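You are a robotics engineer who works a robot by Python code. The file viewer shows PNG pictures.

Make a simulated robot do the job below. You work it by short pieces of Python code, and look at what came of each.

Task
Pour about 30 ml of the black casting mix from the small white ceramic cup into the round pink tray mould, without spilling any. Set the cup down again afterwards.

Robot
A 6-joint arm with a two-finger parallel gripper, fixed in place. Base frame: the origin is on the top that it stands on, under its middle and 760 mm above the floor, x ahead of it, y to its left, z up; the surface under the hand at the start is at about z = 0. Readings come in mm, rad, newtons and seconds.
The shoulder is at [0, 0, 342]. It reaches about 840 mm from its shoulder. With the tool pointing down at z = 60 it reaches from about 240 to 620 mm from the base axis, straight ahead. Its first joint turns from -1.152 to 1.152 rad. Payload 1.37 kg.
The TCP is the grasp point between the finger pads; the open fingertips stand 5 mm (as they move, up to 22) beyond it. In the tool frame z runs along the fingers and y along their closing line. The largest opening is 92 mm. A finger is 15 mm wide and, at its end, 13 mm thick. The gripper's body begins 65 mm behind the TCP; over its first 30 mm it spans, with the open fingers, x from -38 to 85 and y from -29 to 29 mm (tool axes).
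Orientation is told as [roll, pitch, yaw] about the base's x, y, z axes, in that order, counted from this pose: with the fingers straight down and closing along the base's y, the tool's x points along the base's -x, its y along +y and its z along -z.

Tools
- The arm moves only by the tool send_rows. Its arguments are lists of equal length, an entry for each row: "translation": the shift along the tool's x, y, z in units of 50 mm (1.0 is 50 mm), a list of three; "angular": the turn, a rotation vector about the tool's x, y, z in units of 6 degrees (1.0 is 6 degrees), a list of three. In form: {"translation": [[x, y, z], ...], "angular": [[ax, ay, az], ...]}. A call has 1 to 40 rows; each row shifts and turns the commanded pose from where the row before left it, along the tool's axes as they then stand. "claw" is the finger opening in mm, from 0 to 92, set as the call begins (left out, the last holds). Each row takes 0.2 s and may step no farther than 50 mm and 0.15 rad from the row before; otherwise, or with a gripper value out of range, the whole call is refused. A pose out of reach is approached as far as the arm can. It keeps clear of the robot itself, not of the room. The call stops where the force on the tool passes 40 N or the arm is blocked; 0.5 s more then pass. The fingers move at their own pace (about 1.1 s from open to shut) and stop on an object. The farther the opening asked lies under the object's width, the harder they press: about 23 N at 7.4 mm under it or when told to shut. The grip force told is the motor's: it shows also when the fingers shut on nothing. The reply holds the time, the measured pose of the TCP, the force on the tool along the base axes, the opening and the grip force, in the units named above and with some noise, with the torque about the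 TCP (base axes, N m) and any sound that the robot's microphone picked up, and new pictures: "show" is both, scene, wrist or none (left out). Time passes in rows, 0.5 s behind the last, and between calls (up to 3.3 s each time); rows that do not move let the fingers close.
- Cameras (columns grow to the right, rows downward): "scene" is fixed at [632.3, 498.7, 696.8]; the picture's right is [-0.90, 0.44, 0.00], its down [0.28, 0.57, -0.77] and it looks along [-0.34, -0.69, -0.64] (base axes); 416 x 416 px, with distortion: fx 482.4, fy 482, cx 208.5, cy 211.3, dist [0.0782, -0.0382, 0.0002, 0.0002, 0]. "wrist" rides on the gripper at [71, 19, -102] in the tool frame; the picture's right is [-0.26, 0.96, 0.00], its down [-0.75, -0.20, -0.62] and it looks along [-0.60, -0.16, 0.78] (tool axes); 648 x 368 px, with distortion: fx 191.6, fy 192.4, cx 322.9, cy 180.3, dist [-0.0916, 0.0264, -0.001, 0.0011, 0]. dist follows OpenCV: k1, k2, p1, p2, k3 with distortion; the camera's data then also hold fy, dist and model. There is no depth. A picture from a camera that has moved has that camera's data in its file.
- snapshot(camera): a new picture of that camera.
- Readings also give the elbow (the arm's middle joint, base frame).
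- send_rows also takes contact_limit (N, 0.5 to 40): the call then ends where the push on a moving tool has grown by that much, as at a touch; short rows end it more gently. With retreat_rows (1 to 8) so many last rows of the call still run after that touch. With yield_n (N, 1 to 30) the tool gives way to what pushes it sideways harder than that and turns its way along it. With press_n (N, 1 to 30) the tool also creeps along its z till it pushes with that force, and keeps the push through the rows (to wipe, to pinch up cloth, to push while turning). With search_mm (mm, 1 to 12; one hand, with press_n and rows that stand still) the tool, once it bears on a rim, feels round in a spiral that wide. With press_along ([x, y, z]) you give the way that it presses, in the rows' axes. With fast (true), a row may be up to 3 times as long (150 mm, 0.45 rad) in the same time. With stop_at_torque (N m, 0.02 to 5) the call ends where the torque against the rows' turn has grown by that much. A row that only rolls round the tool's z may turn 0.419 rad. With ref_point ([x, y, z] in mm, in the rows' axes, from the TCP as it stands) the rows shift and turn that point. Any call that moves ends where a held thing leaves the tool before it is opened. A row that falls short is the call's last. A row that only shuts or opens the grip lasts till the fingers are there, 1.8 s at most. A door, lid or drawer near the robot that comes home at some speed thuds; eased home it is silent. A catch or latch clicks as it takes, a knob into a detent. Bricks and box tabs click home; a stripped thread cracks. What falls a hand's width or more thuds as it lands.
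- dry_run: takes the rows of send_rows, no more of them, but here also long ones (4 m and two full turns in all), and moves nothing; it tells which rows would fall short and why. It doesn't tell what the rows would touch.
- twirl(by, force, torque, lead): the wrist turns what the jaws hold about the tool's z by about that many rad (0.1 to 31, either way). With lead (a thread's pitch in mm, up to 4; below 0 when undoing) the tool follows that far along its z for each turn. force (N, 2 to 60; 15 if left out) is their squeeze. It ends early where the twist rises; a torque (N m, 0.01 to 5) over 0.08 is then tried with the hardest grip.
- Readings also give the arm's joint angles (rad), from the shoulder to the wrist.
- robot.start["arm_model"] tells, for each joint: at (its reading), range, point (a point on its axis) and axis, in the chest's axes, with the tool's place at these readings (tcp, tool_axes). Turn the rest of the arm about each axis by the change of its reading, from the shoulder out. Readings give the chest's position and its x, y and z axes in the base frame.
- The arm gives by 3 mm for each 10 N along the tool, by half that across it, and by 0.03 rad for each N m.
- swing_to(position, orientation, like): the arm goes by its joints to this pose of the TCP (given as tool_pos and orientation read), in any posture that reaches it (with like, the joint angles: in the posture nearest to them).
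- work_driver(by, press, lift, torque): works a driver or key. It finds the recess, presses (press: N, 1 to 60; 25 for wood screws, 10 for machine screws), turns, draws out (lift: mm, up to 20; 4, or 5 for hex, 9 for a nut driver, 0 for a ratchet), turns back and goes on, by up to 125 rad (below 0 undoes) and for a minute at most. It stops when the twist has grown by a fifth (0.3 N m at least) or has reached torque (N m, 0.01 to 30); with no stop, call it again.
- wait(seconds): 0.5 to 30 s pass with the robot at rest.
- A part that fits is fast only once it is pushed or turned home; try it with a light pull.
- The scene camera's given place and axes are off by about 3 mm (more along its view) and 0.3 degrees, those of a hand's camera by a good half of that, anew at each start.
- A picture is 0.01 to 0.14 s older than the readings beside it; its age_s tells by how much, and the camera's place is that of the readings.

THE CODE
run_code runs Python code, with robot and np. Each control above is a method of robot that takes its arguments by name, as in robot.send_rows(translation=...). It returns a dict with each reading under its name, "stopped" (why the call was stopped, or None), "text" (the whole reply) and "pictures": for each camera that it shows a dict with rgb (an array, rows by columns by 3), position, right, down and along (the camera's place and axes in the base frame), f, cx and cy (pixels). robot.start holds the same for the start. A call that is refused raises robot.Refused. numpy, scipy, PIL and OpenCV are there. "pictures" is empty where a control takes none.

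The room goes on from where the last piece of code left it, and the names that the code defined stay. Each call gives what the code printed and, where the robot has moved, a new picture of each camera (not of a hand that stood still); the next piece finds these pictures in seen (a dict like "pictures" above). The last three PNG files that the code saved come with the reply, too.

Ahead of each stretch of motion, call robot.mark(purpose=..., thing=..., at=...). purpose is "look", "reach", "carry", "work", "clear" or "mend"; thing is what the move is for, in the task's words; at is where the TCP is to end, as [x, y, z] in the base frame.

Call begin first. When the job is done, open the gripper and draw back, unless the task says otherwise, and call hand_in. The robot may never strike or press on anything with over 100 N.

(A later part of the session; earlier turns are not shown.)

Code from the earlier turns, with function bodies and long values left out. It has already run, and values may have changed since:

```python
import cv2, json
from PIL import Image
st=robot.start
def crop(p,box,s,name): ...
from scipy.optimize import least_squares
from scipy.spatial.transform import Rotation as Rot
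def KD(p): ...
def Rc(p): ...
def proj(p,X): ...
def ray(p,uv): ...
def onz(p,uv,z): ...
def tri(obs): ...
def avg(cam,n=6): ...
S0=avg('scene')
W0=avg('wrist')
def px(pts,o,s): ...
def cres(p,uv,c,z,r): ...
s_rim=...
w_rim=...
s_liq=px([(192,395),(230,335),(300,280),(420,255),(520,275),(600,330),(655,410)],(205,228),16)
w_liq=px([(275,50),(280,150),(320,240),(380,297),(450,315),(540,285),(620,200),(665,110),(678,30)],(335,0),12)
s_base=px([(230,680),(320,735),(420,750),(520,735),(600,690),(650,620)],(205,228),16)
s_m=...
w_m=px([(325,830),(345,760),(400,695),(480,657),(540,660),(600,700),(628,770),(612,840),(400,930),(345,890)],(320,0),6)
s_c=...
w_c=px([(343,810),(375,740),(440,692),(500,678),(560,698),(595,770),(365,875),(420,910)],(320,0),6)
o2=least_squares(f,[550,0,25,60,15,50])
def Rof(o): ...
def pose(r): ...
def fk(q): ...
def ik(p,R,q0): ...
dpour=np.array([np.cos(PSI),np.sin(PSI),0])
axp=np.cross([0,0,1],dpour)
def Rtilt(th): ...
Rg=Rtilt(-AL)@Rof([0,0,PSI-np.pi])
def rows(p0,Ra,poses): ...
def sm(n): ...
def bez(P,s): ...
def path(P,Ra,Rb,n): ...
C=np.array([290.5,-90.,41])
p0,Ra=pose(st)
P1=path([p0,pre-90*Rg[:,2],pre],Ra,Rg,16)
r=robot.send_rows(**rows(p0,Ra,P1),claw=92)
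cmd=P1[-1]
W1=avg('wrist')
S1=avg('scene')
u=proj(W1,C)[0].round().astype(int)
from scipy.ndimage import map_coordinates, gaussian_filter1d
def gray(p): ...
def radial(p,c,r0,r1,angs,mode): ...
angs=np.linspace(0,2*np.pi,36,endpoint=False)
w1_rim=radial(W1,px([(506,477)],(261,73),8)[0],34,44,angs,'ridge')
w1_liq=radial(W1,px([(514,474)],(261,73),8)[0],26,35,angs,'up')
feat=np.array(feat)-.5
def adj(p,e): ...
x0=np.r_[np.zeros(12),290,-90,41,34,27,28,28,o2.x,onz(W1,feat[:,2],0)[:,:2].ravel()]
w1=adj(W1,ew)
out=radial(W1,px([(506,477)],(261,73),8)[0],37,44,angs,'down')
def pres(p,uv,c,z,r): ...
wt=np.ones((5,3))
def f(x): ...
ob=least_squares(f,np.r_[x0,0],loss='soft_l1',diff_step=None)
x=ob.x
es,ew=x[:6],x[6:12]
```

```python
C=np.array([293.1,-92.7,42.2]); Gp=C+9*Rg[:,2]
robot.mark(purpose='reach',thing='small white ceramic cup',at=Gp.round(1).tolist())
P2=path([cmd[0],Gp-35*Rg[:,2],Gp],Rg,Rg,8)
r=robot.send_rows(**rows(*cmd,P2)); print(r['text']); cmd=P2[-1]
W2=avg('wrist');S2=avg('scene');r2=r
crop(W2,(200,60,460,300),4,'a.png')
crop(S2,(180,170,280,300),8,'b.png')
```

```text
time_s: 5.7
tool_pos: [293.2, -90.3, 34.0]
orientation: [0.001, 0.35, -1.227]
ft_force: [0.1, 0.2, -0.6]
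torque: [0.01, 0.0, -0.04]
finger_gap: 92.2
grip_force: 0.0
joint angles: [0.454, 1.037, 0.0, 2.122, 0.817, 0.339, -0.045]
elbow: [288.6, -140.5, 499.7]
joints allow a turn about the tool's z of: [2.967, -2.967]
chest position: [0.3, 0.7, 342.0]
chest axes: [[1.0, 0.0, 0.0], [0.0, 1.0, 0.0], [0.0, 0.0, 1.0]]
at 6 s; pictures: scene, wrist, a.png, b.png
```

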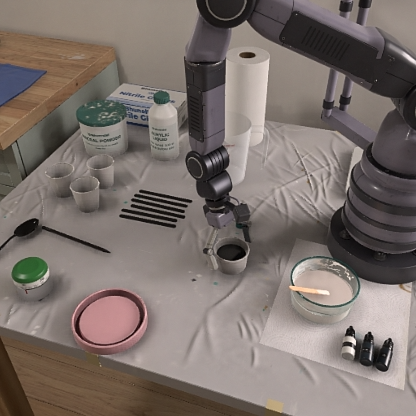

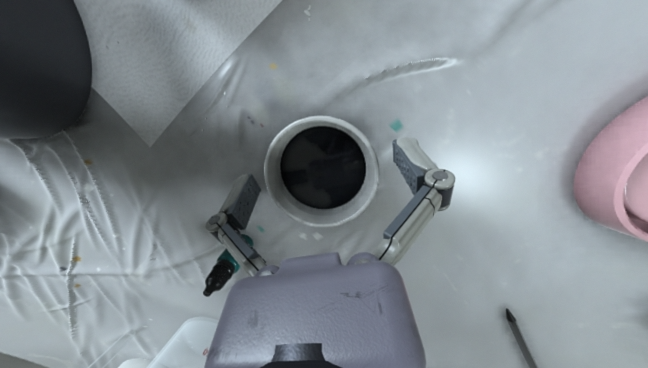

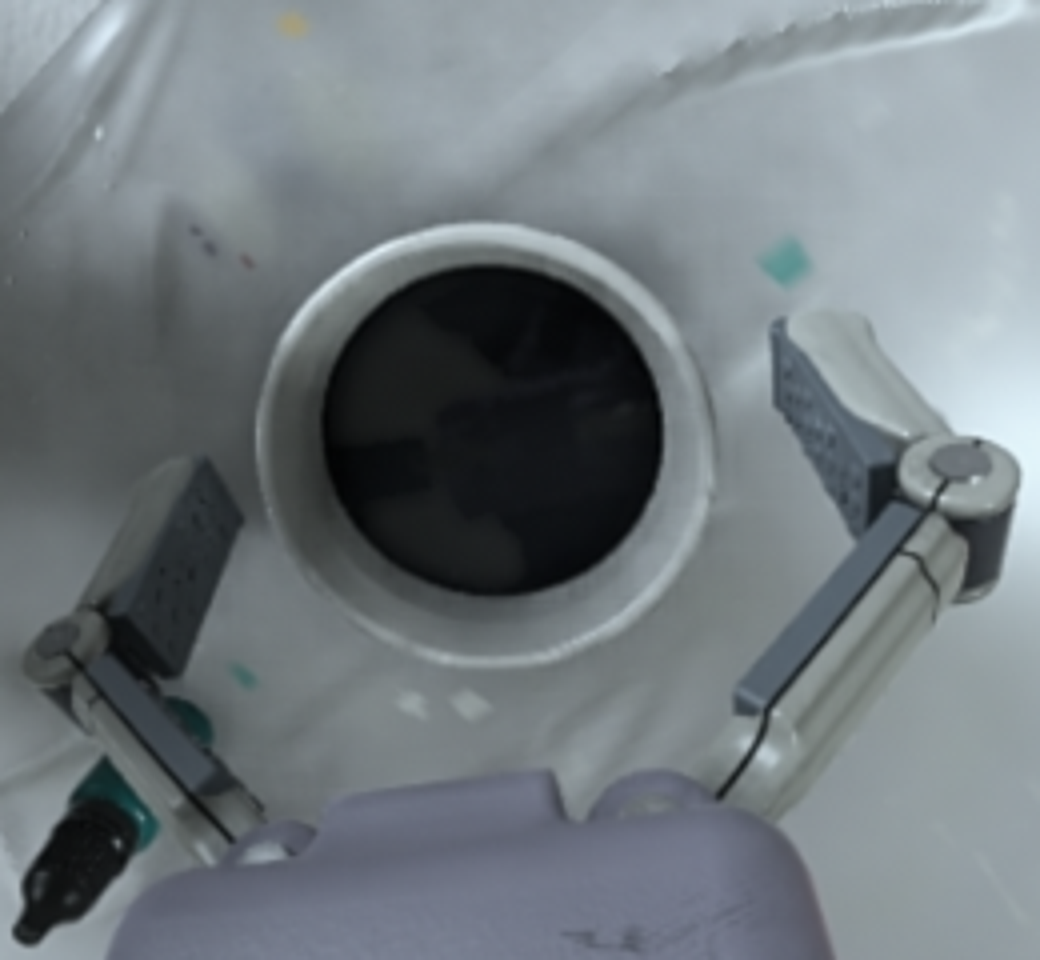

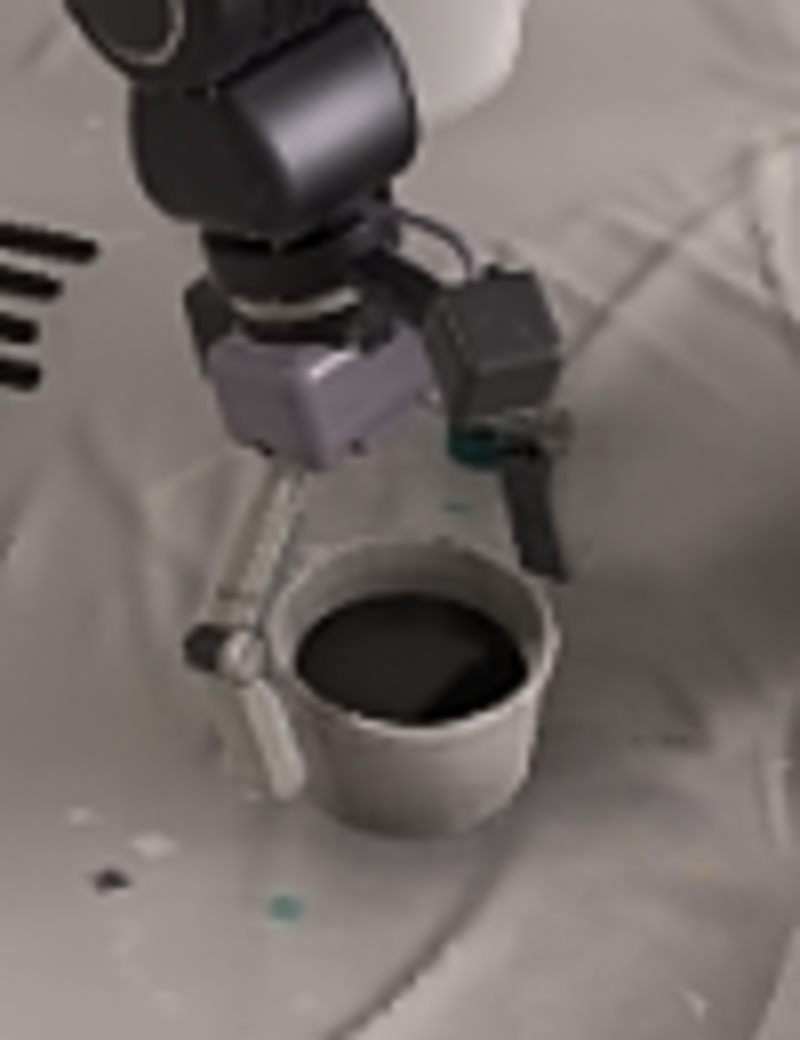

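```python
w2_rim=radial(W2,px([(487,445)],(200,60),4)[0],50,60,angs,'ridge')
w2_liq=radial(W2,px([(494,430)],(200,60),4)[0],36,48,angs,'up')
feat2=px([(786,260),(243,676),(471,707)],(200,60),4)
def f(x):
    es,ew=x[:6],x[6:12];q=x[12:19];m=x[19:25];X=x[25:35].reshape(-1,2);zt=x[35]
    s,w0,w1,w2=adj(S0,es),adj(W0,ew),adj(W1,ew),adj(W2,ew)
    X=np.c_[X,zt+np.array([0.3,.3,3,.3,.3])]
    R=[es/[3,3,5,.3,.3,.3],ew/[1.5,1.5,2.5,.17,.17,.17]]
    for i,c in enumerate([s,w0,w1]): R.append(((proj(c,X)-feat[:,i])*wt[:,i:i+1]).ravel()/.4)
    R+=[(proj(w2,X[[0,3,4]])-feat2).ravel()/.4,pres(w2,w2_rim,q[:2],q[2],q[3])/.6,pres(w2,w2_liq,q[:2],q[4],q[5])/.4]
    R+=[pres(s,s_rim,q[:2],q[2],q[3])/.5,pres(w0,w_rim,q[:2],q[2],q[3])/.5,pres(w1,w1_rim,q[:2],q[2],q[3])/.6,
        pres(s,s_liq,q[:2],q[4],q[5])/.5,pres(w0,w_liq,q[:2],q[4],q[5])/.5,pres(w1,w1_liq,q[:2],q[4],q[5])/.4,pres(s,s_base,q[:2],zt+0.5,q[6])]
    R+=[pres(s,s_m,m[:2],m[2],m[3])/.6,pres(w0,w_m,m[:2],m[2],m[3])/.6,pres(s,s_c,m[:2],m[4],m[5])/.6,pres(w0,w_c,m[:2],m[4],m[5])/.6,[zt/2]]
    return np.concatenate(R)
ob=least_squares(f,x,loss='soft_l1');x=ob.x
print(x[:6].round(2),x[6:12].round(2),x[12:19].round(1),x[19:25].round(1),x[35],ob.fun.std())
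es,ew=x[:6],x[6:12]
p,R=pose(r2);w2=adj(W2,ew)
print('cup in tool',R.T@(x[12:15]-p))
for uv,y in [((205,458),-46),((243,517),-46),((180,675),-46),((125,612),-46),((771,327),46),((773,400),46),((867,470),46),((855,545),46)]:
    d=R.T@ray(w2,px([uv],(200,60),4))[0];c=R.T@(w2['position']-p);print((c+d*(y-c[1])/d[1]).round(1))
```

```text
[-6.65 -2.85  1.41 -0.35  0.21  1.12] [ 4.65 10.66  3.96 -0.16  0.65  1.71] [ 294.9 -101.1   43.8   34.1   30.3   28.9   28.8] [553.1 -64.3  17.1  62.2  10.8  51.8] -0.45309925569771714 1.263122775738905
cup in tool [ -6.75395395  -2.07724286 -12.8551304 ]
[  1.5 -46.   -8.1]
[-12.1 -46.   -7.3]
[-12.6 -46.  -40.5]
[  1.4 -46.  -41.2]
[-3.8 46.   5.4]
[-18.1  46.    5.9]
[  0.3  46.  -37. ]
[-13.6  46.  -34.7]
at 6 s; pictures: none, as the robot has not moved
```

```python
print({k:v for k,v in W2.items() if k!='rgb'})
print(R.T@(W2['position']-p), Rc(W2)@R)
print(ob.fun.round(1))
for e in [np.zeros(6),np.array([.3,1.25,4.86,.03,-.02,.01])]:
    w2=adj(W2,e);w1=adj(W1,e)
    for w,a,b in [(w1,w1_rim,w1_liq),(w2,w2_rim,w2_liq)]:
        print(least_squares(lambda q:cres(w,a,q[:2],42.4,q[2]),[290,-90,33],loss='soft_l1').x,least_squares(lambda q:cres(w,b,q[:2],28.3,q[2]),[290,-90,33],loss='soft_l1').x)
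    print(onz(w1,feat[[0,3,4],2],0),onz(w2,feat2,0))
    for uv,y in [((205,458),-46),((243,517),-46),((180,675),-46),((125,612),-46),((771,327),46),((773,400),46),((867,470),46),((855,545),46)]:
        d=R.T@ray(w2,px([uv],(200,60),4))[0];c=R.T@(w2['position']-p);print((c+d*(y-c[1])/d[1]).round(1))
```

```text
{'position': array([299.1, -53.7, 154. ]), 'right': array([ 0.9919,  0.093 , -0.0872]), 'down': array([ 0.1167, -0.9376,  0.3275]), 'along': array([-0.0513, -0.3351, -0.9408]), 'f': 191.6, 'cx': 322.9, 'cy': 180.3, 'fy': 192.4, 'dist': array([-0.0916,  0.0264, -0.001 ,  0.0011,  0.    ]), 'model': 'radial', 'age_s': 0.122}
[  71.64875549   17.99285581 -101.57304257] [[-0.26171501  0.96520499 -0.00174033]
 [-0.75386716 -0.20553606 -0.62402575]
 [-0.60271845 -0.16202949  0.78134836]]
[-2.2 -0.9  0.3 -1.2  0.7  3.7  3.1  7.1  1.6 -0.9  3.8 10.1  0.9  1.7  0.5  0.9  0.4  0.3  0.4 -0.   0.3 -0.2  1.9 -0.9  2.1 -0.2  0.7 -1.5 -0.  -0.  -0.2
  0.2 -0.5  0.   0.1  1.7  0.4  2.3  0.5  0.7  1.   0.6  0.8  1.3 -0.2 -0.4 -0.5 -0.7 -2.3  0.9 -0.  -1.7 -1.5 -2.  -1.7 -0.6 -0.1 -0.2  0.3 -0.3 -0.2  0.2
  5.6  4.3  2.1  1.4  1.4  0.9  0.4  0.5  0.6  0.2  0.4  0.1  0.4  0.7  0.7  1.3  0.9  0.5 -0.6 -1.8 -2.6  8.3  0.1  0.5  0.4 -0.2 -0.3  0.  -0.3 -0.7 -0.2
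 -0.4 -0.1 -0.2  0.2  0.7  0.5  0.6  0.2  0.7  0.4  0.2  0.1 -0.2 -0.5 -0.4 -0.2 -0.6 -0.5 -0.5 -0.5 -0.4 -0.   0.1  0.2  0.2  0.2 -0.   0.1 -0.8  0.3  0.3
 -0.3  0.1  0.2  0.3 -0.1  0.5  0.  -0.8  0.1  0.9  0.5  0.1 -0.3 -1.5 -1.5 -0.8  0.1  0.5  0.2 -0.3 -0.3 -0.2 -0.  -0.1  0.9  0.5  0.2 -0.6 -0.2 -0.6 -0.1
  0.2 -0.3 -0.6 -0.1  0.  -0.3 -0.1 -0.4 -0.4 -0.2 -0.2 -0.2 -0.  -0.3 -0.5 -0.1 -0.1  0.1  0.1 -0.8 -0.1 -0.3 -0.1 -0.4 -0.5 -0.5 -0.  -0.2 -0.3 -0.7 -1.9
 -1.1 -0.3 -0.4 -1.2  0.2 -1.  -1.1 -1.2 -0.4 -0.1 -0.8 -1.6 -0.9 -1.   0.8  1.2  1.2  0.9  0.6  0.7  0.1  0.8  0.6  1.   0.1  0.3  0.1  0.1 -0.3  0.2  0.1
 -0.1  0.1 -2.6 -0.6 -0.7 -0.8 -1.1 -0.9 -0.5 -0.1 -0.1  0.3  0.4  0.6  0.3  0.7  0.9  0.9  1.1 -0.2 -0.2 -0.3 -0.2  0.1  0.8 -0.1  0.5 -0.2  0.4  1.   1.4
 -0.6  0.   1.3  0.5  0.5 -0.   0.   0.4  0.2 -0.2 -0.7 -1.3 -0.6  0.5 -0.  -1.6 -0.9 -0.1 -0.8 -0.8  0.4 -0.7  0.4  0.6  0.1  0.3 -0.7  0.1  0.3 -0.   0.3
  0.1  0.4 -0.5  0.6 -0.2 -0.5 -0.  -0.4 -1.2 -0.3  0.2 -0.2]
[292.390066   -90.58192678  34.30228896] [292.85070032 -90.78061747  29.29185256]
[290.2242902  -90.97220478  34.74291859] [290.84301195 -91.21842889  29.45954728]
[[ 344.24424822  -57.10784843    0.        ]
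 [ 235.12070553 -165.81849013    0.        ]
 [ 291.56591262 -165.06782508    0.        ]] [[ 342.17485832  -56.86678028    0.        ]
 [ 233.74344428 -166.18914101    0.        ]
 [ 290.56744266 -165.78630996    0.        ]]
[ 13.3 -46.   -3.5]
[ -0.1 -46.   -3.1]
[  0.7 -46.  -37.1]
[ 14.3 -46.  -37.4]
[ 6.7 46.   7. ]
[-8.2 46.   8.3]
[  8.9  46.  -32.5]
[ -6.   46.  -29.9]
[292.97467921 -92.98815653  33.46696647] [293.40318831 -93.22245695  28.63256114]
[290.79898144 -92.40983542  33.44798904] [291.36378231 -92.8078      28.4829119 ]
[[ 343.74921443  -60.25855256    0.        ]
 [ 236.78687876 -166.88722983    0.        ]
 [ 292.13217017 -166.14065814    0.        ]] [[ 341.24997885  -59.61039595    0.        ]
 [ 235.78519615 -166.0157052     0.        ]
 [ 291.07392229 -165.61847322    0.        ]]
[  9.9 -46.   -1.7]
[ -3.3 -46.   -1.3]
[ -2.5 -46.  -34.9]
[ 11.  -46.  -35.2]
[ 1.  46.  12.8]
[-14.3  46.   14.1]
[  3.2  46.  -27.8]
[-12.   46.  -25.1]
at 6 s; pictures: none, as the robot has not moved
```

```python
WT=dict(W2);WT['position']=np.array([71,19,-102.])
pS,RS=pose(st); WT['position']=RS.T@(st['pictures']['wrist']['position']-pS);print(WT['position'])
U,_,Vt=np.linalg.svd((Rc(W2)@R+Rc(W0)@RS)/2);WT['right'],WT['down'],WT['along']=U@Vt
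pads=px([(205,458),(243,517),(180,675),(125,612),(771,327),(773,400),(867,470),(855,545)],(200,60),4)
def g(v):
    e=v[:6];w,zt,zb,y1,y2=v[6:]
    X=[(w,-y1,zt),(-w,-y1,zt),(-w,-y2,zb),(w,-y2,zb),(w,y1,zt),(-w,y1,zt),(w,y2,zb),(-w,y2,zb)]
    return np.r_[(proj(adj(WT,e),X)-pads).ravel()/.6,e/[2,2,3,.17,.17,.17],(zt-5)/1,(y1-46.1)/.3,(y2-46.1)/.3]
og=least_squares(g,np.r_[np.zeros(6),7.5,5,-33,46,46]);print(og.x.round(2),og.fun.round(1))
ep=og.x[:6];wt_=adj(WT,ep)
def wcam(p,R,img=None):
    q=dict(wt_);q['position']=p+R@wt_['position'];q['right'],q['down'],q['along']=Rc(wt_)@R.T
    if img is not None:q['rgb']=img['rgb']
    return q
w2=wcam(p,R,W2)
for rr in [33,33.5,34,34.5]:
    c=least_squares(lambda q:pres(w2,w2_rim,q[:2],q[2],rr),[290,-90,42],loss='soft_l1').x;print(rr,c,R.T@(c-p))
```

```text
[  70.65742306   20.04156011 -102.67070875]
[  0.96  -0.85   7.1   -0.02  -0.07   0.06   6.55   4.25 -29.81  45.88  46.51] [ 0.2  0.2 -0.7 -0.4 -0.6 -0.5  1.4  0.8 -0.2 -0.4  0.6 -0.3 -2.  -1.3  1.5  1.7  0.5 -0.4  2.4 -0.1 -0.4  0.4 -0.7 -0.7  1.4]
33 [293.52556553 -91.22392598  41.61458509] [ 1.69081891  0.00258098 -7.48883589]
33.5 [293.39793951 -91.76152967  40.00800616] [ 0.70487857 -0.30013351 -6.13876642]
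34 [293.27031351 -92.29913335  38.4014272 ] [-0.28106177 -0.60284797 -4.78869692]
34.5 [293.14268745 -92.8367371   36.79484817] [-1.26700218 -0.90556251 -3.43862736]
at 6 s; pictures: none, as the robot has not moved
```

```python
Z=lambda n: dict(translation=[[0,0,0]]*n,angular=[[0,0,0]]*n)
r=robot.send_rows(**Z(3),claw=55); print(r['text']); r3=r
W3=avg('wrist');S3=avg('scene')
crop(W3,(200,60,460,300),4,'a.png')
crop(S3,(180,170,280,300),8,'b.png')
```

```text
time_s: 7.0
tool_pos: [293.3, -90.4, 34.1]
orientation: [0.003, 0.35, -1.227]
ft_force: [-0.1, -0.5, 0.0]
mean force: [0.02, -0.16, 0.06]
torque: [0.02, 0.01, 0.03]
finger_gap: 68.1
grip_force: 22.6
joint angles: [0.454, 1.037, 0.0, 2.122, 0.817, 0.339, -0.045]
elbow: [288.6, -140.5, 499.7]
joints allow a turn about the tool's z of: [2.967, -2.967]
chest position: [0.3, 0.7, 342.0]
chest axes: [[1.0, 0.0, 0.0], [0.0, 1.0, 0.0], [0.0, 0.0, 1.0]]
at 7 s; pictures: scene, wrist, a.png, b.png
```

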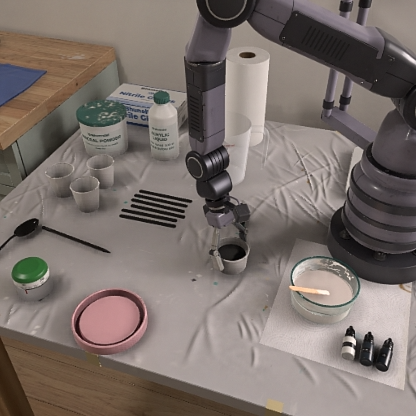

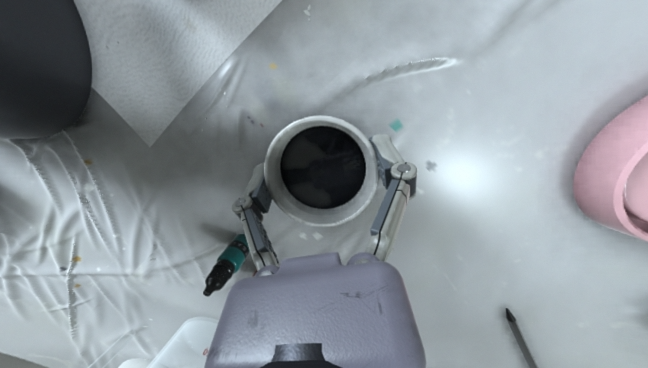

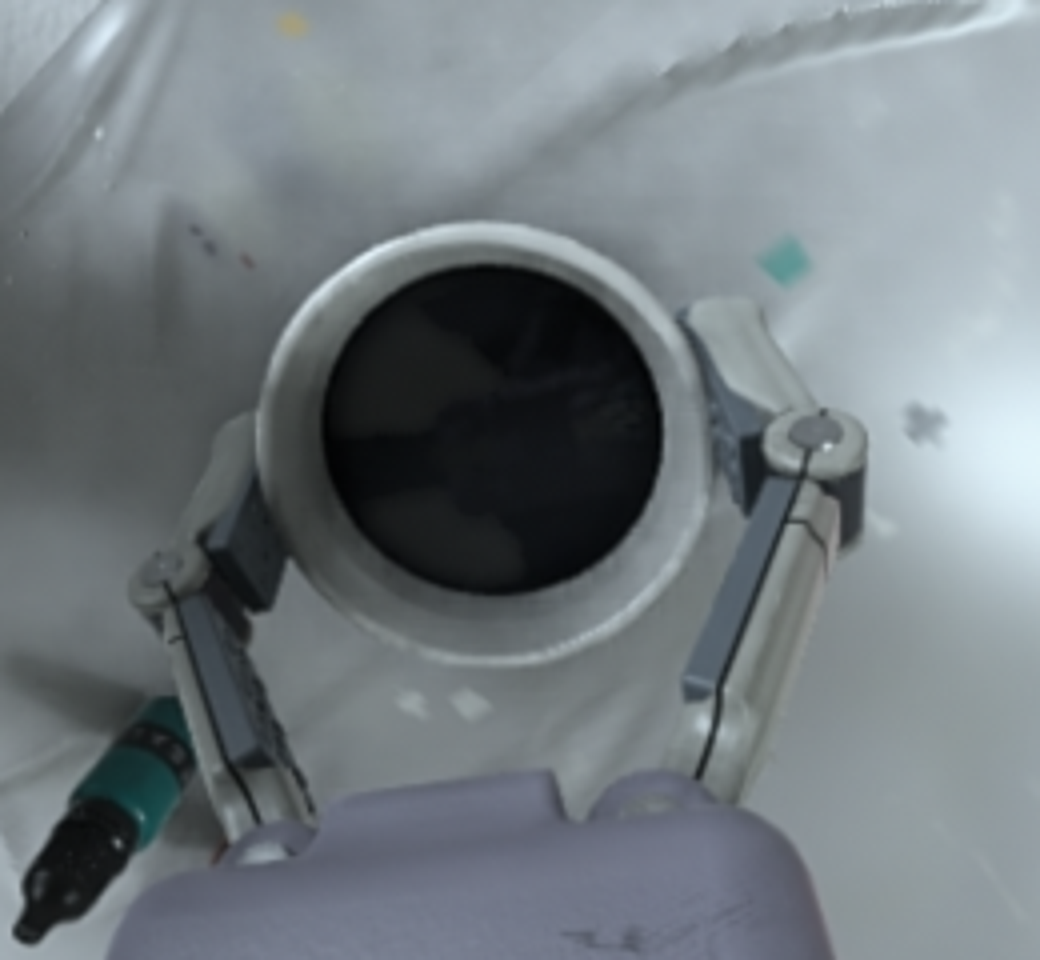

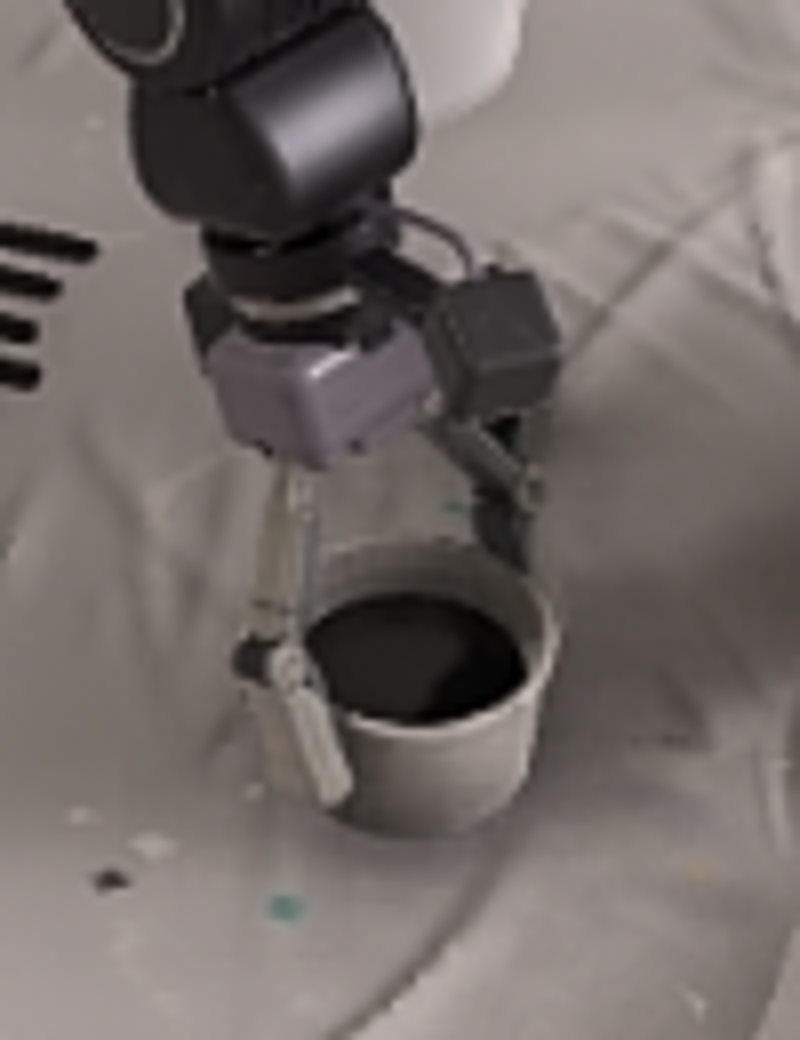

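```python
Ct=np.array([0.8,0,-8.])           # rim centre in tool
lip_t=Ct+Rg.T@(34*dpour)
M=np.array([550.,-59.,0])
def pour_pose(deg):
    Rr=Rtilt(np.radians(deg))@Rg
    zl=np.interp(deg,[0,15,45,70],[70,66,56,52])
    return M+[0,0,zl]+2*dpour-Rr@lip_t,Rr
pe,Re=pour_pose(15)
n=24;P3=[]
for i,s in enumerate(sm(n)):
    t=np.clip(((i+1)/n-.5)/.5,0,1);t=.5-.5*np.cos(np.pi*t)
    P3.append((bez([cmd[0],cmd[0]+[0,0,75],pe+[0,0,50],pe],s),Rtilt(np.radians(15*t))@Rg))
print(np.array([a for a,b in P3]).round())
d=robot.dry_run(**rows(*cmd,P3))['text'];print(d)
assert 'every row' in d
robot.mark(purpose='carry',thing='small white ceramic cup',at=pe.round(1).tolist())
r=robot.send_rows(**rows(*cmd,P3)); print(r['text']); cmd=P3[-1]
r4=robot.wait(seconds=2);print(r4['text'])
W4=avg('wrist');S4=avg('scene')
crop(W4,(200,40,460,280),4,'a.png')
crop(S4,(40,220,180,370),7,'b.png')
```

```text
[[292. -90.  35.]
 [292. -90.  38.]
 [293. -90.  42.]
 [296. -90.  48.]
 [300. -90.  55.]
 [308. -90.  62.]
 [319. -90.  70.]
 [334. -90.  78.]
 [353. -89.  84.]
 [375. -89.  90.]
 [400. -89.  94.]
 [426. -89.  97.]
 [452. -89.  98.]
 [477. -89.  98.]
 [500. -88.  96.]
 [519. -88.  93.]
 [534. -88.  89.]
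 [545. -88.  85.]
 [553. -88.  80.]
 [557. -88.  76.]
 [559. -88.  72.]
 [560. -88.  69.]
 [561. -88.  67.]
 [561. -88.  67.]]
every row is in reach
time_s: 12.1
tool_pos: [560.7, -89.2, 67.3]
orientation: [-0.001, 0.087, -1.226]
ft_force: [0.0, -0.2, -2.4]
torque: [0.02, -0.03, 0.03]
finger_gap: 68.1
grip_force: 22.3
joint angles: [0.183, 1.239, 0.0, 1.08, 0.098, 0.869, 0.977]
elbow: [344.4, -63.9, 430.3]
joints allow a turn about the tool's z of: [1.92, -3.84]
chest position: [0.3, 0.7, 342.0]
chest axes: [[1.0, 0.0, 0.0], [0.0, 1.0, 0.0], [0.0, 0.0, 1.0]]
time_s: 14.2
tool_pos: [560.7, -89.3, 67.4]
orientation: [-0.001, 0.087, -1.226]
ft_force: [-0.3, -0.2, -1.8]
mean force: [0.0, -0.05, -1.65]
torque: [0.01, 0.03, -0.01]
finger_gap: 68.1
grip_force: 23.3
joint angles: [0.183, 1.239, 0.0, 1.08, 0.098, 0.869, 0.977]
elbow: [344.4, -63.9, 430.3]
chest position: [0.3, 0.7, 342.0]
chest axes: [[1.0, 0.0, 0.0], [0.0, 1.0, 0.0], [0.0, 0.0, 1.0]]
at 17 s; pictures: scene, wrist, a.png, b.png
```

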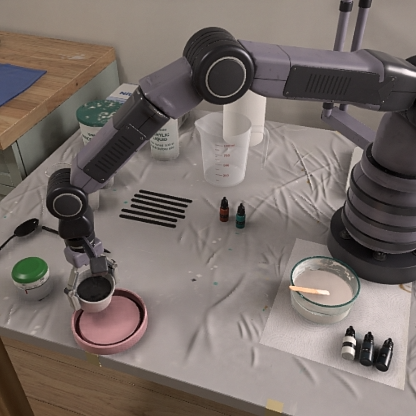

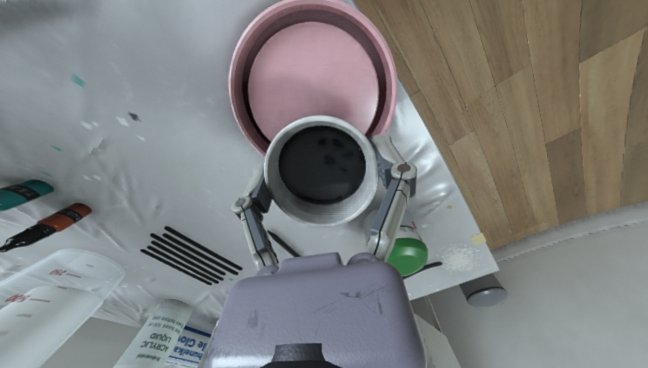

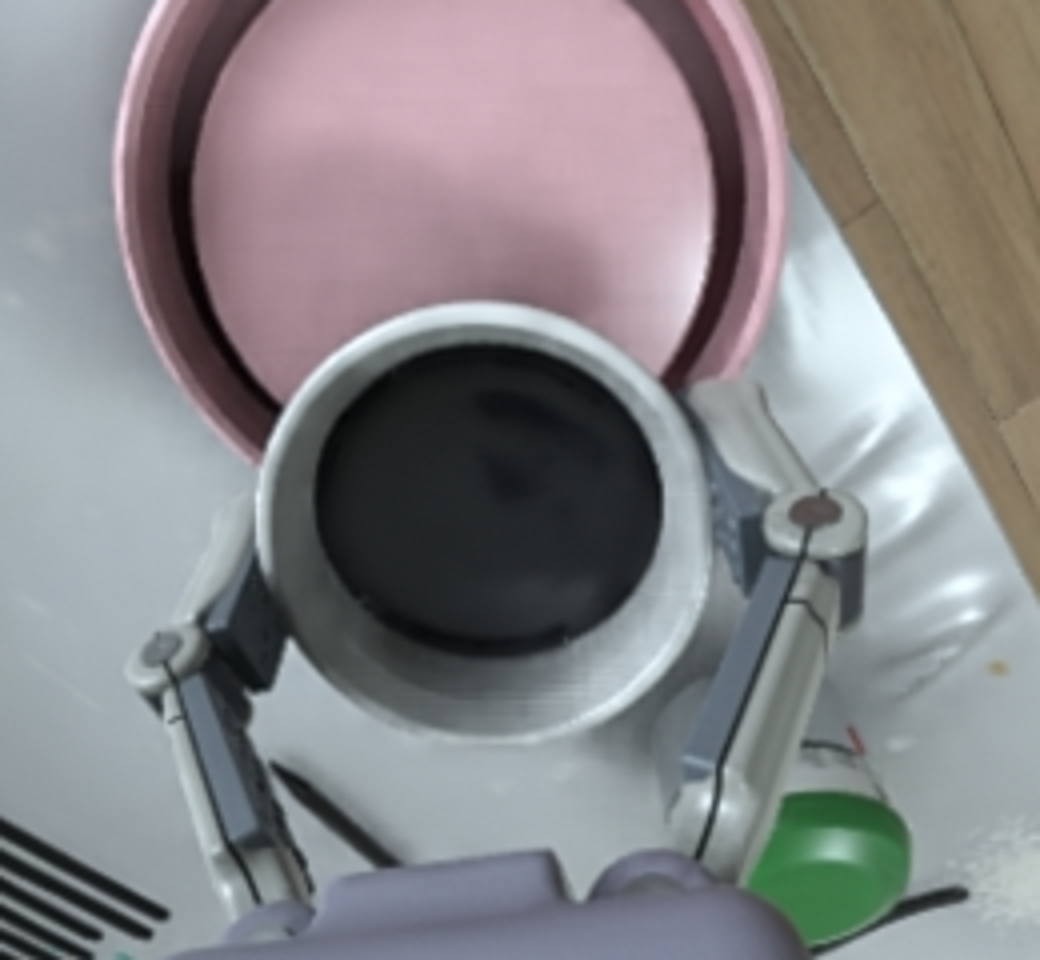

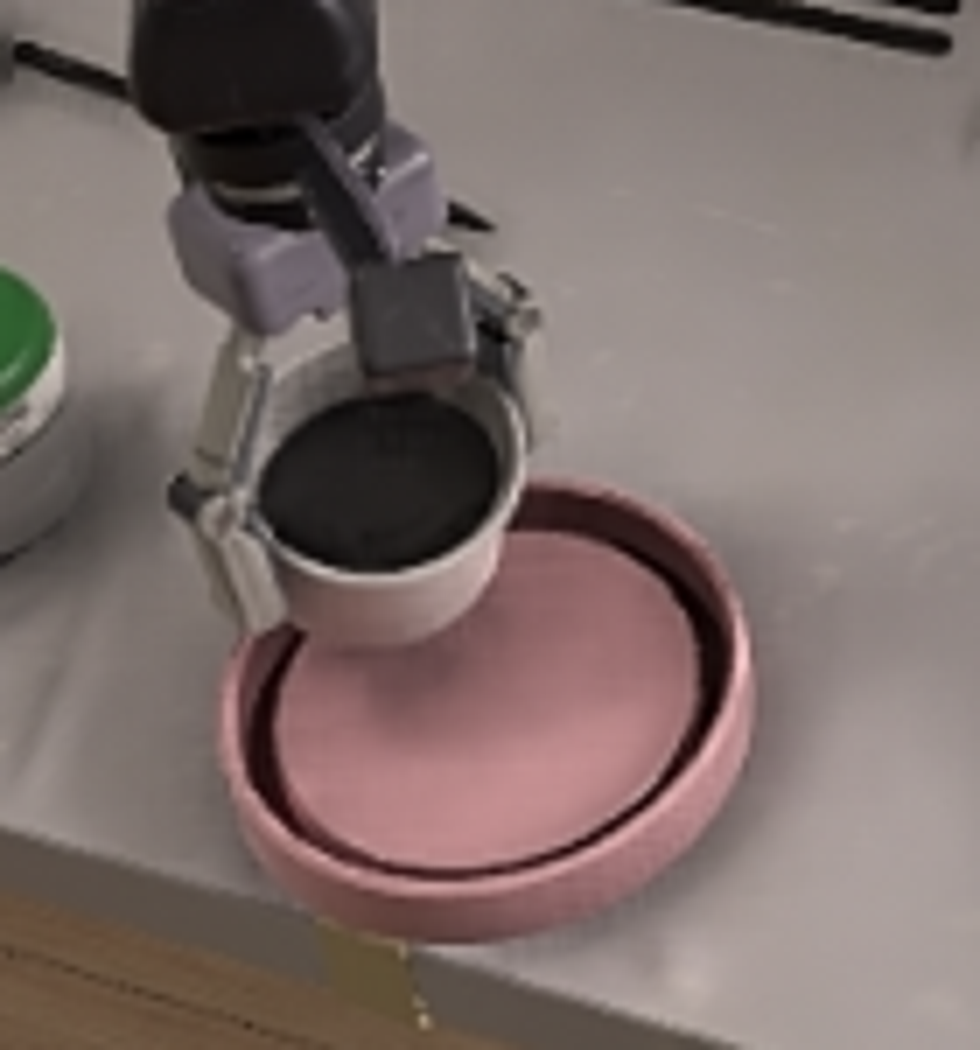

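```python
Bc=np.c_[dpour,axp,[0,0,1]]            # cup axes in base when upright
p3,R3=pose(r3); R3=Rof((np.array(r3['orientation'])+r2['orientation'])/2)
Tc=R3.T@Bc                             # cup axes in tool
def cupcam(img,pos):
    q=dict(wt_);q['rgb']=img['rgb'];q['position']=np.array(pos);q['right'],q['down'],q['along']=Rc(wt_)@Tc;return q
def edge_near(p,uv,mode,w=3,closed=True):
    g=gray(p);t=np.gradient(uv,axis=0) if not closed else np.roll(uv,-1,0)-np.roll(uv,1,0)
    nn=np.c_[t[:,1],-t[:,0]];nn/=np.linalg.norm(nn,axis=1)[:,None]
    if np.mean(((uv-uv.mean(0))*nn).sum(1))<0: nn=-nn
    rr=np.arange(-w-3,w+3,.05);out=[];sc=[]
    for a,b in zip(uv,nn):
        v=map_coordinates(g,[a[1]+rr*b[1],a[0]+rr*b[0]],order=3)
        s={'up':lambda:gaussian_filter1d(v,10,order=1)*20,'down':lambda:-gaussian_filter1d(v,10,order=1)*20,'abs':lambda:np.abs(gaussian_filter1d(v,10,order=1))*20,'ridge':lambda:gaussian_filter1d(v,8)-gaussian_filter1d(v,25)}[mode]()
        s[np.abs(rr)>w]=-1e9;k=s.argmax();out.append(a+rr[k]*b);sc.append(s[k])
    return np.array(out),np.array(sc)
A=np.linspace(0,2*np.pi,72,endpoint=False)
def circ(r,z=0): return np.c_[r*np.cos(A),r*np.sin(A),np.full(len(A),z)]
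cp=Tc.T@(wt_['position']-Ct);print(cp)
RO=34.3
for W in [W2,W3,W4]:
    c=cp.copy()
    for it in range(2):
        e,sc=edge_near(W,proj(cupcam(W,c),circ(RO)),'down',2-it*.8);e=e[sc>4]
        o=least_squares(lambda v:pres(cupcam(W,v),e,np.zeros(2),0,RO),c,loss='soft_l1',f_scale=.3);c=o.x
    print(len(e),c,o.fun.std())
    W['cp']=c
def liq(W,c=(323,167)): return radial(W,np.array(c),25,54,A,'up')
l3,l4=liq(W3),liq(W4)
def onplane(cam,uv,th,h):
    d=ray(cam,uv);n=np.array([-np.tan(th),0,1]);t=(-h-n@cam['position'])/(d@n);return cam['position']+d*t[:,None]
def tilt_of(r):
    up=(pose(r)[1]@Tc)[2];return np.arctan2(-up[0],up[2])
import matplotlib
```

```text
[ 31.46680062 -19.97060228 105.87814673]
65 [ 31.08577533 -20.02549653 107.47058341] 0.36581936988133607
66 [ 30.94776927 -19.97285042 107.67312002] 0.39427177687873444
63 [ 30.95558918 -19.98402436 107.39961616] 0.47625192440546
Traceback (most recent call last):
  File "code14", line 34, in <module>
    import matplotlib
ModuleNotFoundError: No module named 'matplotlib'
at 17 s; pictures: none, as the robot has not moved
```

```python
th4=tilt_of(r4);print(np.degrees(th4))
for h in [13,14,15]:
    X3=onplane(cupcam(W3,W3['cp']),l3,0,h);X4=onplane(cupcam(W4,W4['cp']),l4,th4,h)
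    print(h,np.hypot(*X3[:,:2].T)[::6].round(1));print(np.hypot(*X4[:,:2].T)[::6].round(1));print(X4[::6,2].round(1))
es1=np.array([-3.61,-1.43,5.71,-.14,-.03,.06])
def scam(S,c,B):
    s=adj(S,es1);q=dict(s);q['position']=B.T@(s['position']-c);q['right'],q['down'],q['along']=Rc(s)@B;return q
def lcurve(r0,k,th,h):
    # r=r0+k z, z=-h+x tan
    rr=(r0-k*h)/(1-k*np.cos(A)*np.tan(th));return np.c_[rr*np.cos(A),rr*np.sin(A),-h+rr*np.cos(A)*np.tan(th)]
def over(p,curves,box,s,name):
    im=np.array(Image.fromarray(p['rgb']).crop(box).resize(((box[2]-box[0])*s,(box[3]-box[1])*s),Image.BICUBIC))
    for uv,col in curves:
        for a in uv: cv2.circle(im,tuple(((a+.5-box[:2])*s).round().astype(int).tolist()),2,col,-1)
    Image.fromarray(im).save(name)
p4,R4=pose(r4)
for S,c,B,th,nm in [(S1,np.array([293.1,-93,42.4]),Bc,0,'a.png'),(S4,p4+R4@Ct,R4@Tc,th4,'b.png')]:
    for it in range(3):
        s=scam(S,c,B);e,sc=edge_near(S,proj(s,circ(33.3)),'ridge',2.5-it*.7);e=e[sc>4]
        o=least_squares(lambda v:pres(scam(S,c+v[:2]@Rc(S)[:2],B),e,np.zeros(2),0,v[2]),[0,0,33.3],loss='soft_l1',f_scale=.2);c=c+o.x[:2]@Rc(S)[:2]
    s=scam(S,c,B);print(c,o.x,len(e),o.fun.std())
    le,sc=edge_near(S,proj(s,lcurve(30.5,.14,th,14)),'up',2)
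    X=onplane(s,le,th,14);print(np.hypot(*X[:,:2].T)[::3].round(1))
    u=proj(s,[0,0,-10])[0].round().astype(int)
    over(S,[(e,(255,0,0)),(proj(s,circ(o.x[2])),(0,255,0)),(le,(255,255,0)),(proj(s,lcurve(30.5,.14,th,14)),(0,255,255))],(u[0]-28,u[1]-28,u[0]+28,u[1]+28),16,nm)
    S['cam']=s;S['le']=le
```

```text
15.067696679726652
13 [28.5 28.6 28.5 28.3 28.3 28.1 28.1 28.  28.1 28.2 31.1 28.4]
[28.6 28.5 28.7 28.5 28.4 28.4 28.3 32.9 31.8 31.4 29.  28.8]
[-14.3 -18.2 -20.4 -20.4 -18.6 -15.  -10.5  -6.   -4.5  -5.   -7.3 -10.3]
14 [28.6 28.9 29.  28.8 28.8 28.5 28.4 28.1 28.1 28.1 31.1 28.4]
[28.8 28.8 29.2 29.  29.  28.9 28.6 33.1 31.9 31.4 28.9 28.8]
[-15.4 -19.3 -21.6 -21.6 -19.7 -16.1 -11.6  -7.1  -5.5  -6.   -8.3 -11.4]
15 [28.7 29.2 29.4 29.3 29.4 29.  28.7 28.3 28.1 28.1 31.  28.4]
[28.9 29.2 29.7 29.6 29.5 29.4 29.  33.3 31.9 31.3 28.8 28.8]
[-16.5 -20.4 -22.7 -22.7 -20.8 -17.2 -12.7  -8.1  -6.5  -7.   -9.3 -12.4]
[292.87686015 -92.74857996  42.24845967] [ 0.01223833  0.0037293  33.69788674] 71 0.1832508326948565
[28.7 24.5 26.8 28.9 28.2 28.4 28.4 28.7 28.6 28.9 28.9 29.5 29.2 29.3 29.2 28.1 25.2 24.3 28.9 30.2 26.9 27.2 27.4 28.7]
[560.21836264 -89.44842372  75.94902933] [-0.10234322 -0.02836562 33.5629895 ] 63 0.4535807266862018
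[29.3 29.7 30.6 31.5 32.4 28.6 28.9 29.  30.9 29.3 29.  29.6 29.4 29.2 29.  28.8 31.2 27.  26.8 26.5 26.4 27.3 28.4 28.6]
at 17 s; pictures: a.png, b.png
```

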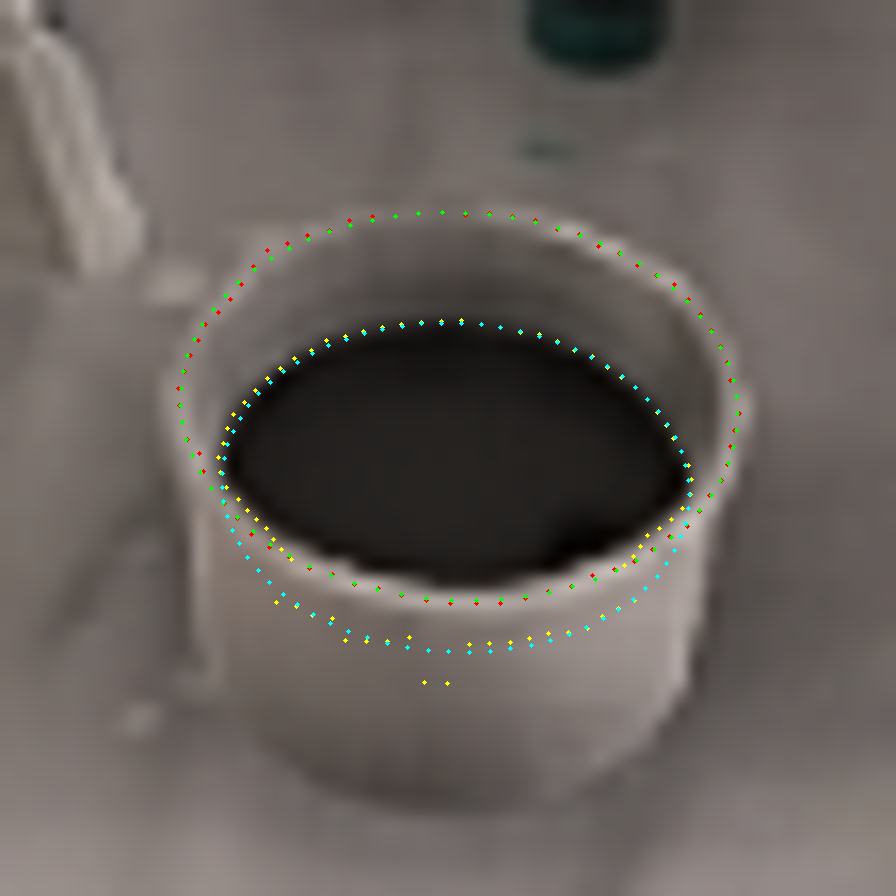

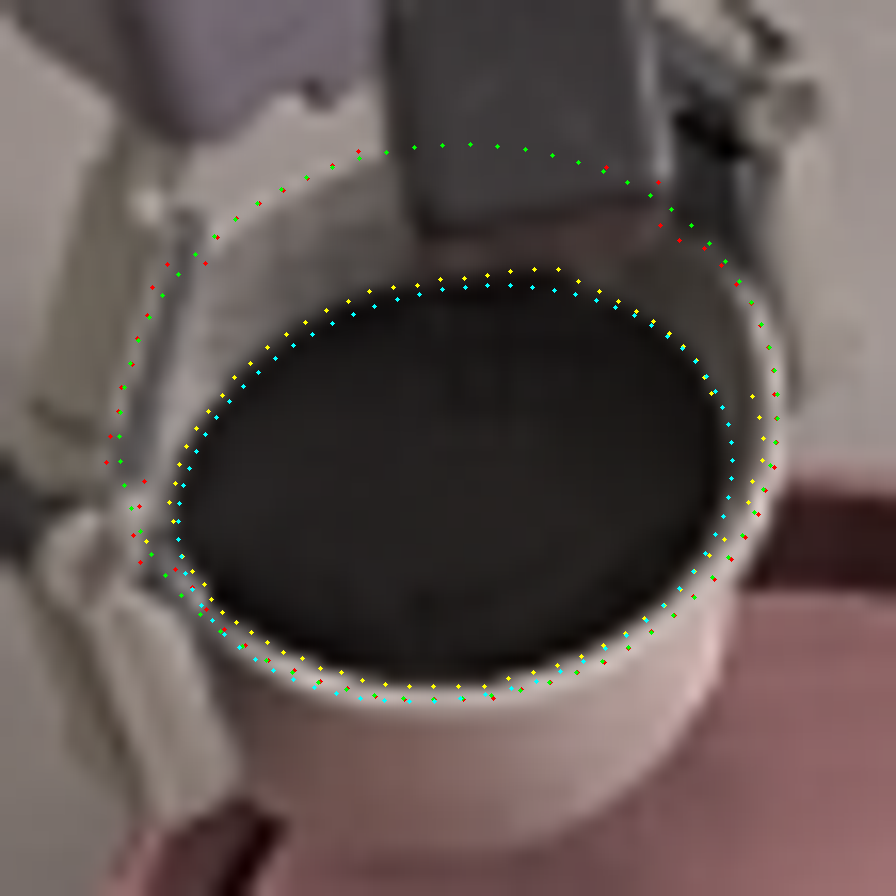

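```python
degs=[16,17.5,19,20.3,21.5]+list(np.linspace(22.3,33,16))
P4=[pour_pose(d) for d in degs]
robot.mark(purpose='work',thing='pour black casting mix into the pink tray mould',at=P4[-1][0].round(1).tolist())
r=robot.send_rows(**rows(*cmd,P4),show='both'); print(r['text']); cmd=P4[-1]; r5a=r
crop(r['pictures']['wrist'],(200,40,460,280),4,'c.png')
r5=robot.wait(seconds=2);print(r5['text'])
W5=avg('wrist');S5=avg('scene')
crop(W5,(200,40,460,280),4,'a.png')
crop(S5,(40,220,180,370),7,'b.png')
```

```text
time_s: 21.6
tool_pos: [559.1, -85.8, 71.7]
orientation: [-0.004, -0.226, -1.225]
ft_force: [0.1, 1.0, -1.5]
torque: [0.01, 0.02, 0.01]
finger_gap: 68.1
grip_force: 22.8
joint angles: [0.084, 1.168, 0.0, 1.265, -0.347, 0.646, 1.414]
elbow: [340.0, -27.3, 455.2]
joints allow a turn about the tool's z of: [1.571, -4.363]
chest position: [0.3, 0.7, 342.0]
chest axes: [[1.0, 0.0, 0.0], [0.0, 1.0, 0.0], [0.0, 0.0, 1.0]]
time_s: 24.1
tool_pos: [559.1, -85.9, 71.8]
orientation: [-0.004, -0.226, -1.225]
ft_force: [-0.6, -0.1, -1.3]
mean force: [0.24, -0.05, -1.52]
torque: [-0.01, -0.01, -0.01]
finger_gap: 68.1
grip_force: 23.0
joint angles: [0.084, 1.168, 0.0, 1.265, -0.346, 0.646, 1.414]
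elbow: [340.0, -27.3, 455.2]
chest position: [0.3, 0.7, 342.0]
chest axes: [[1.0, 0.0, 0.0], [0.0, 1.0, 0.0], [0.0, 0.0, 1.0]]
at 25 s; pictures: scene, wrist, c.png, a.png, b.png
```

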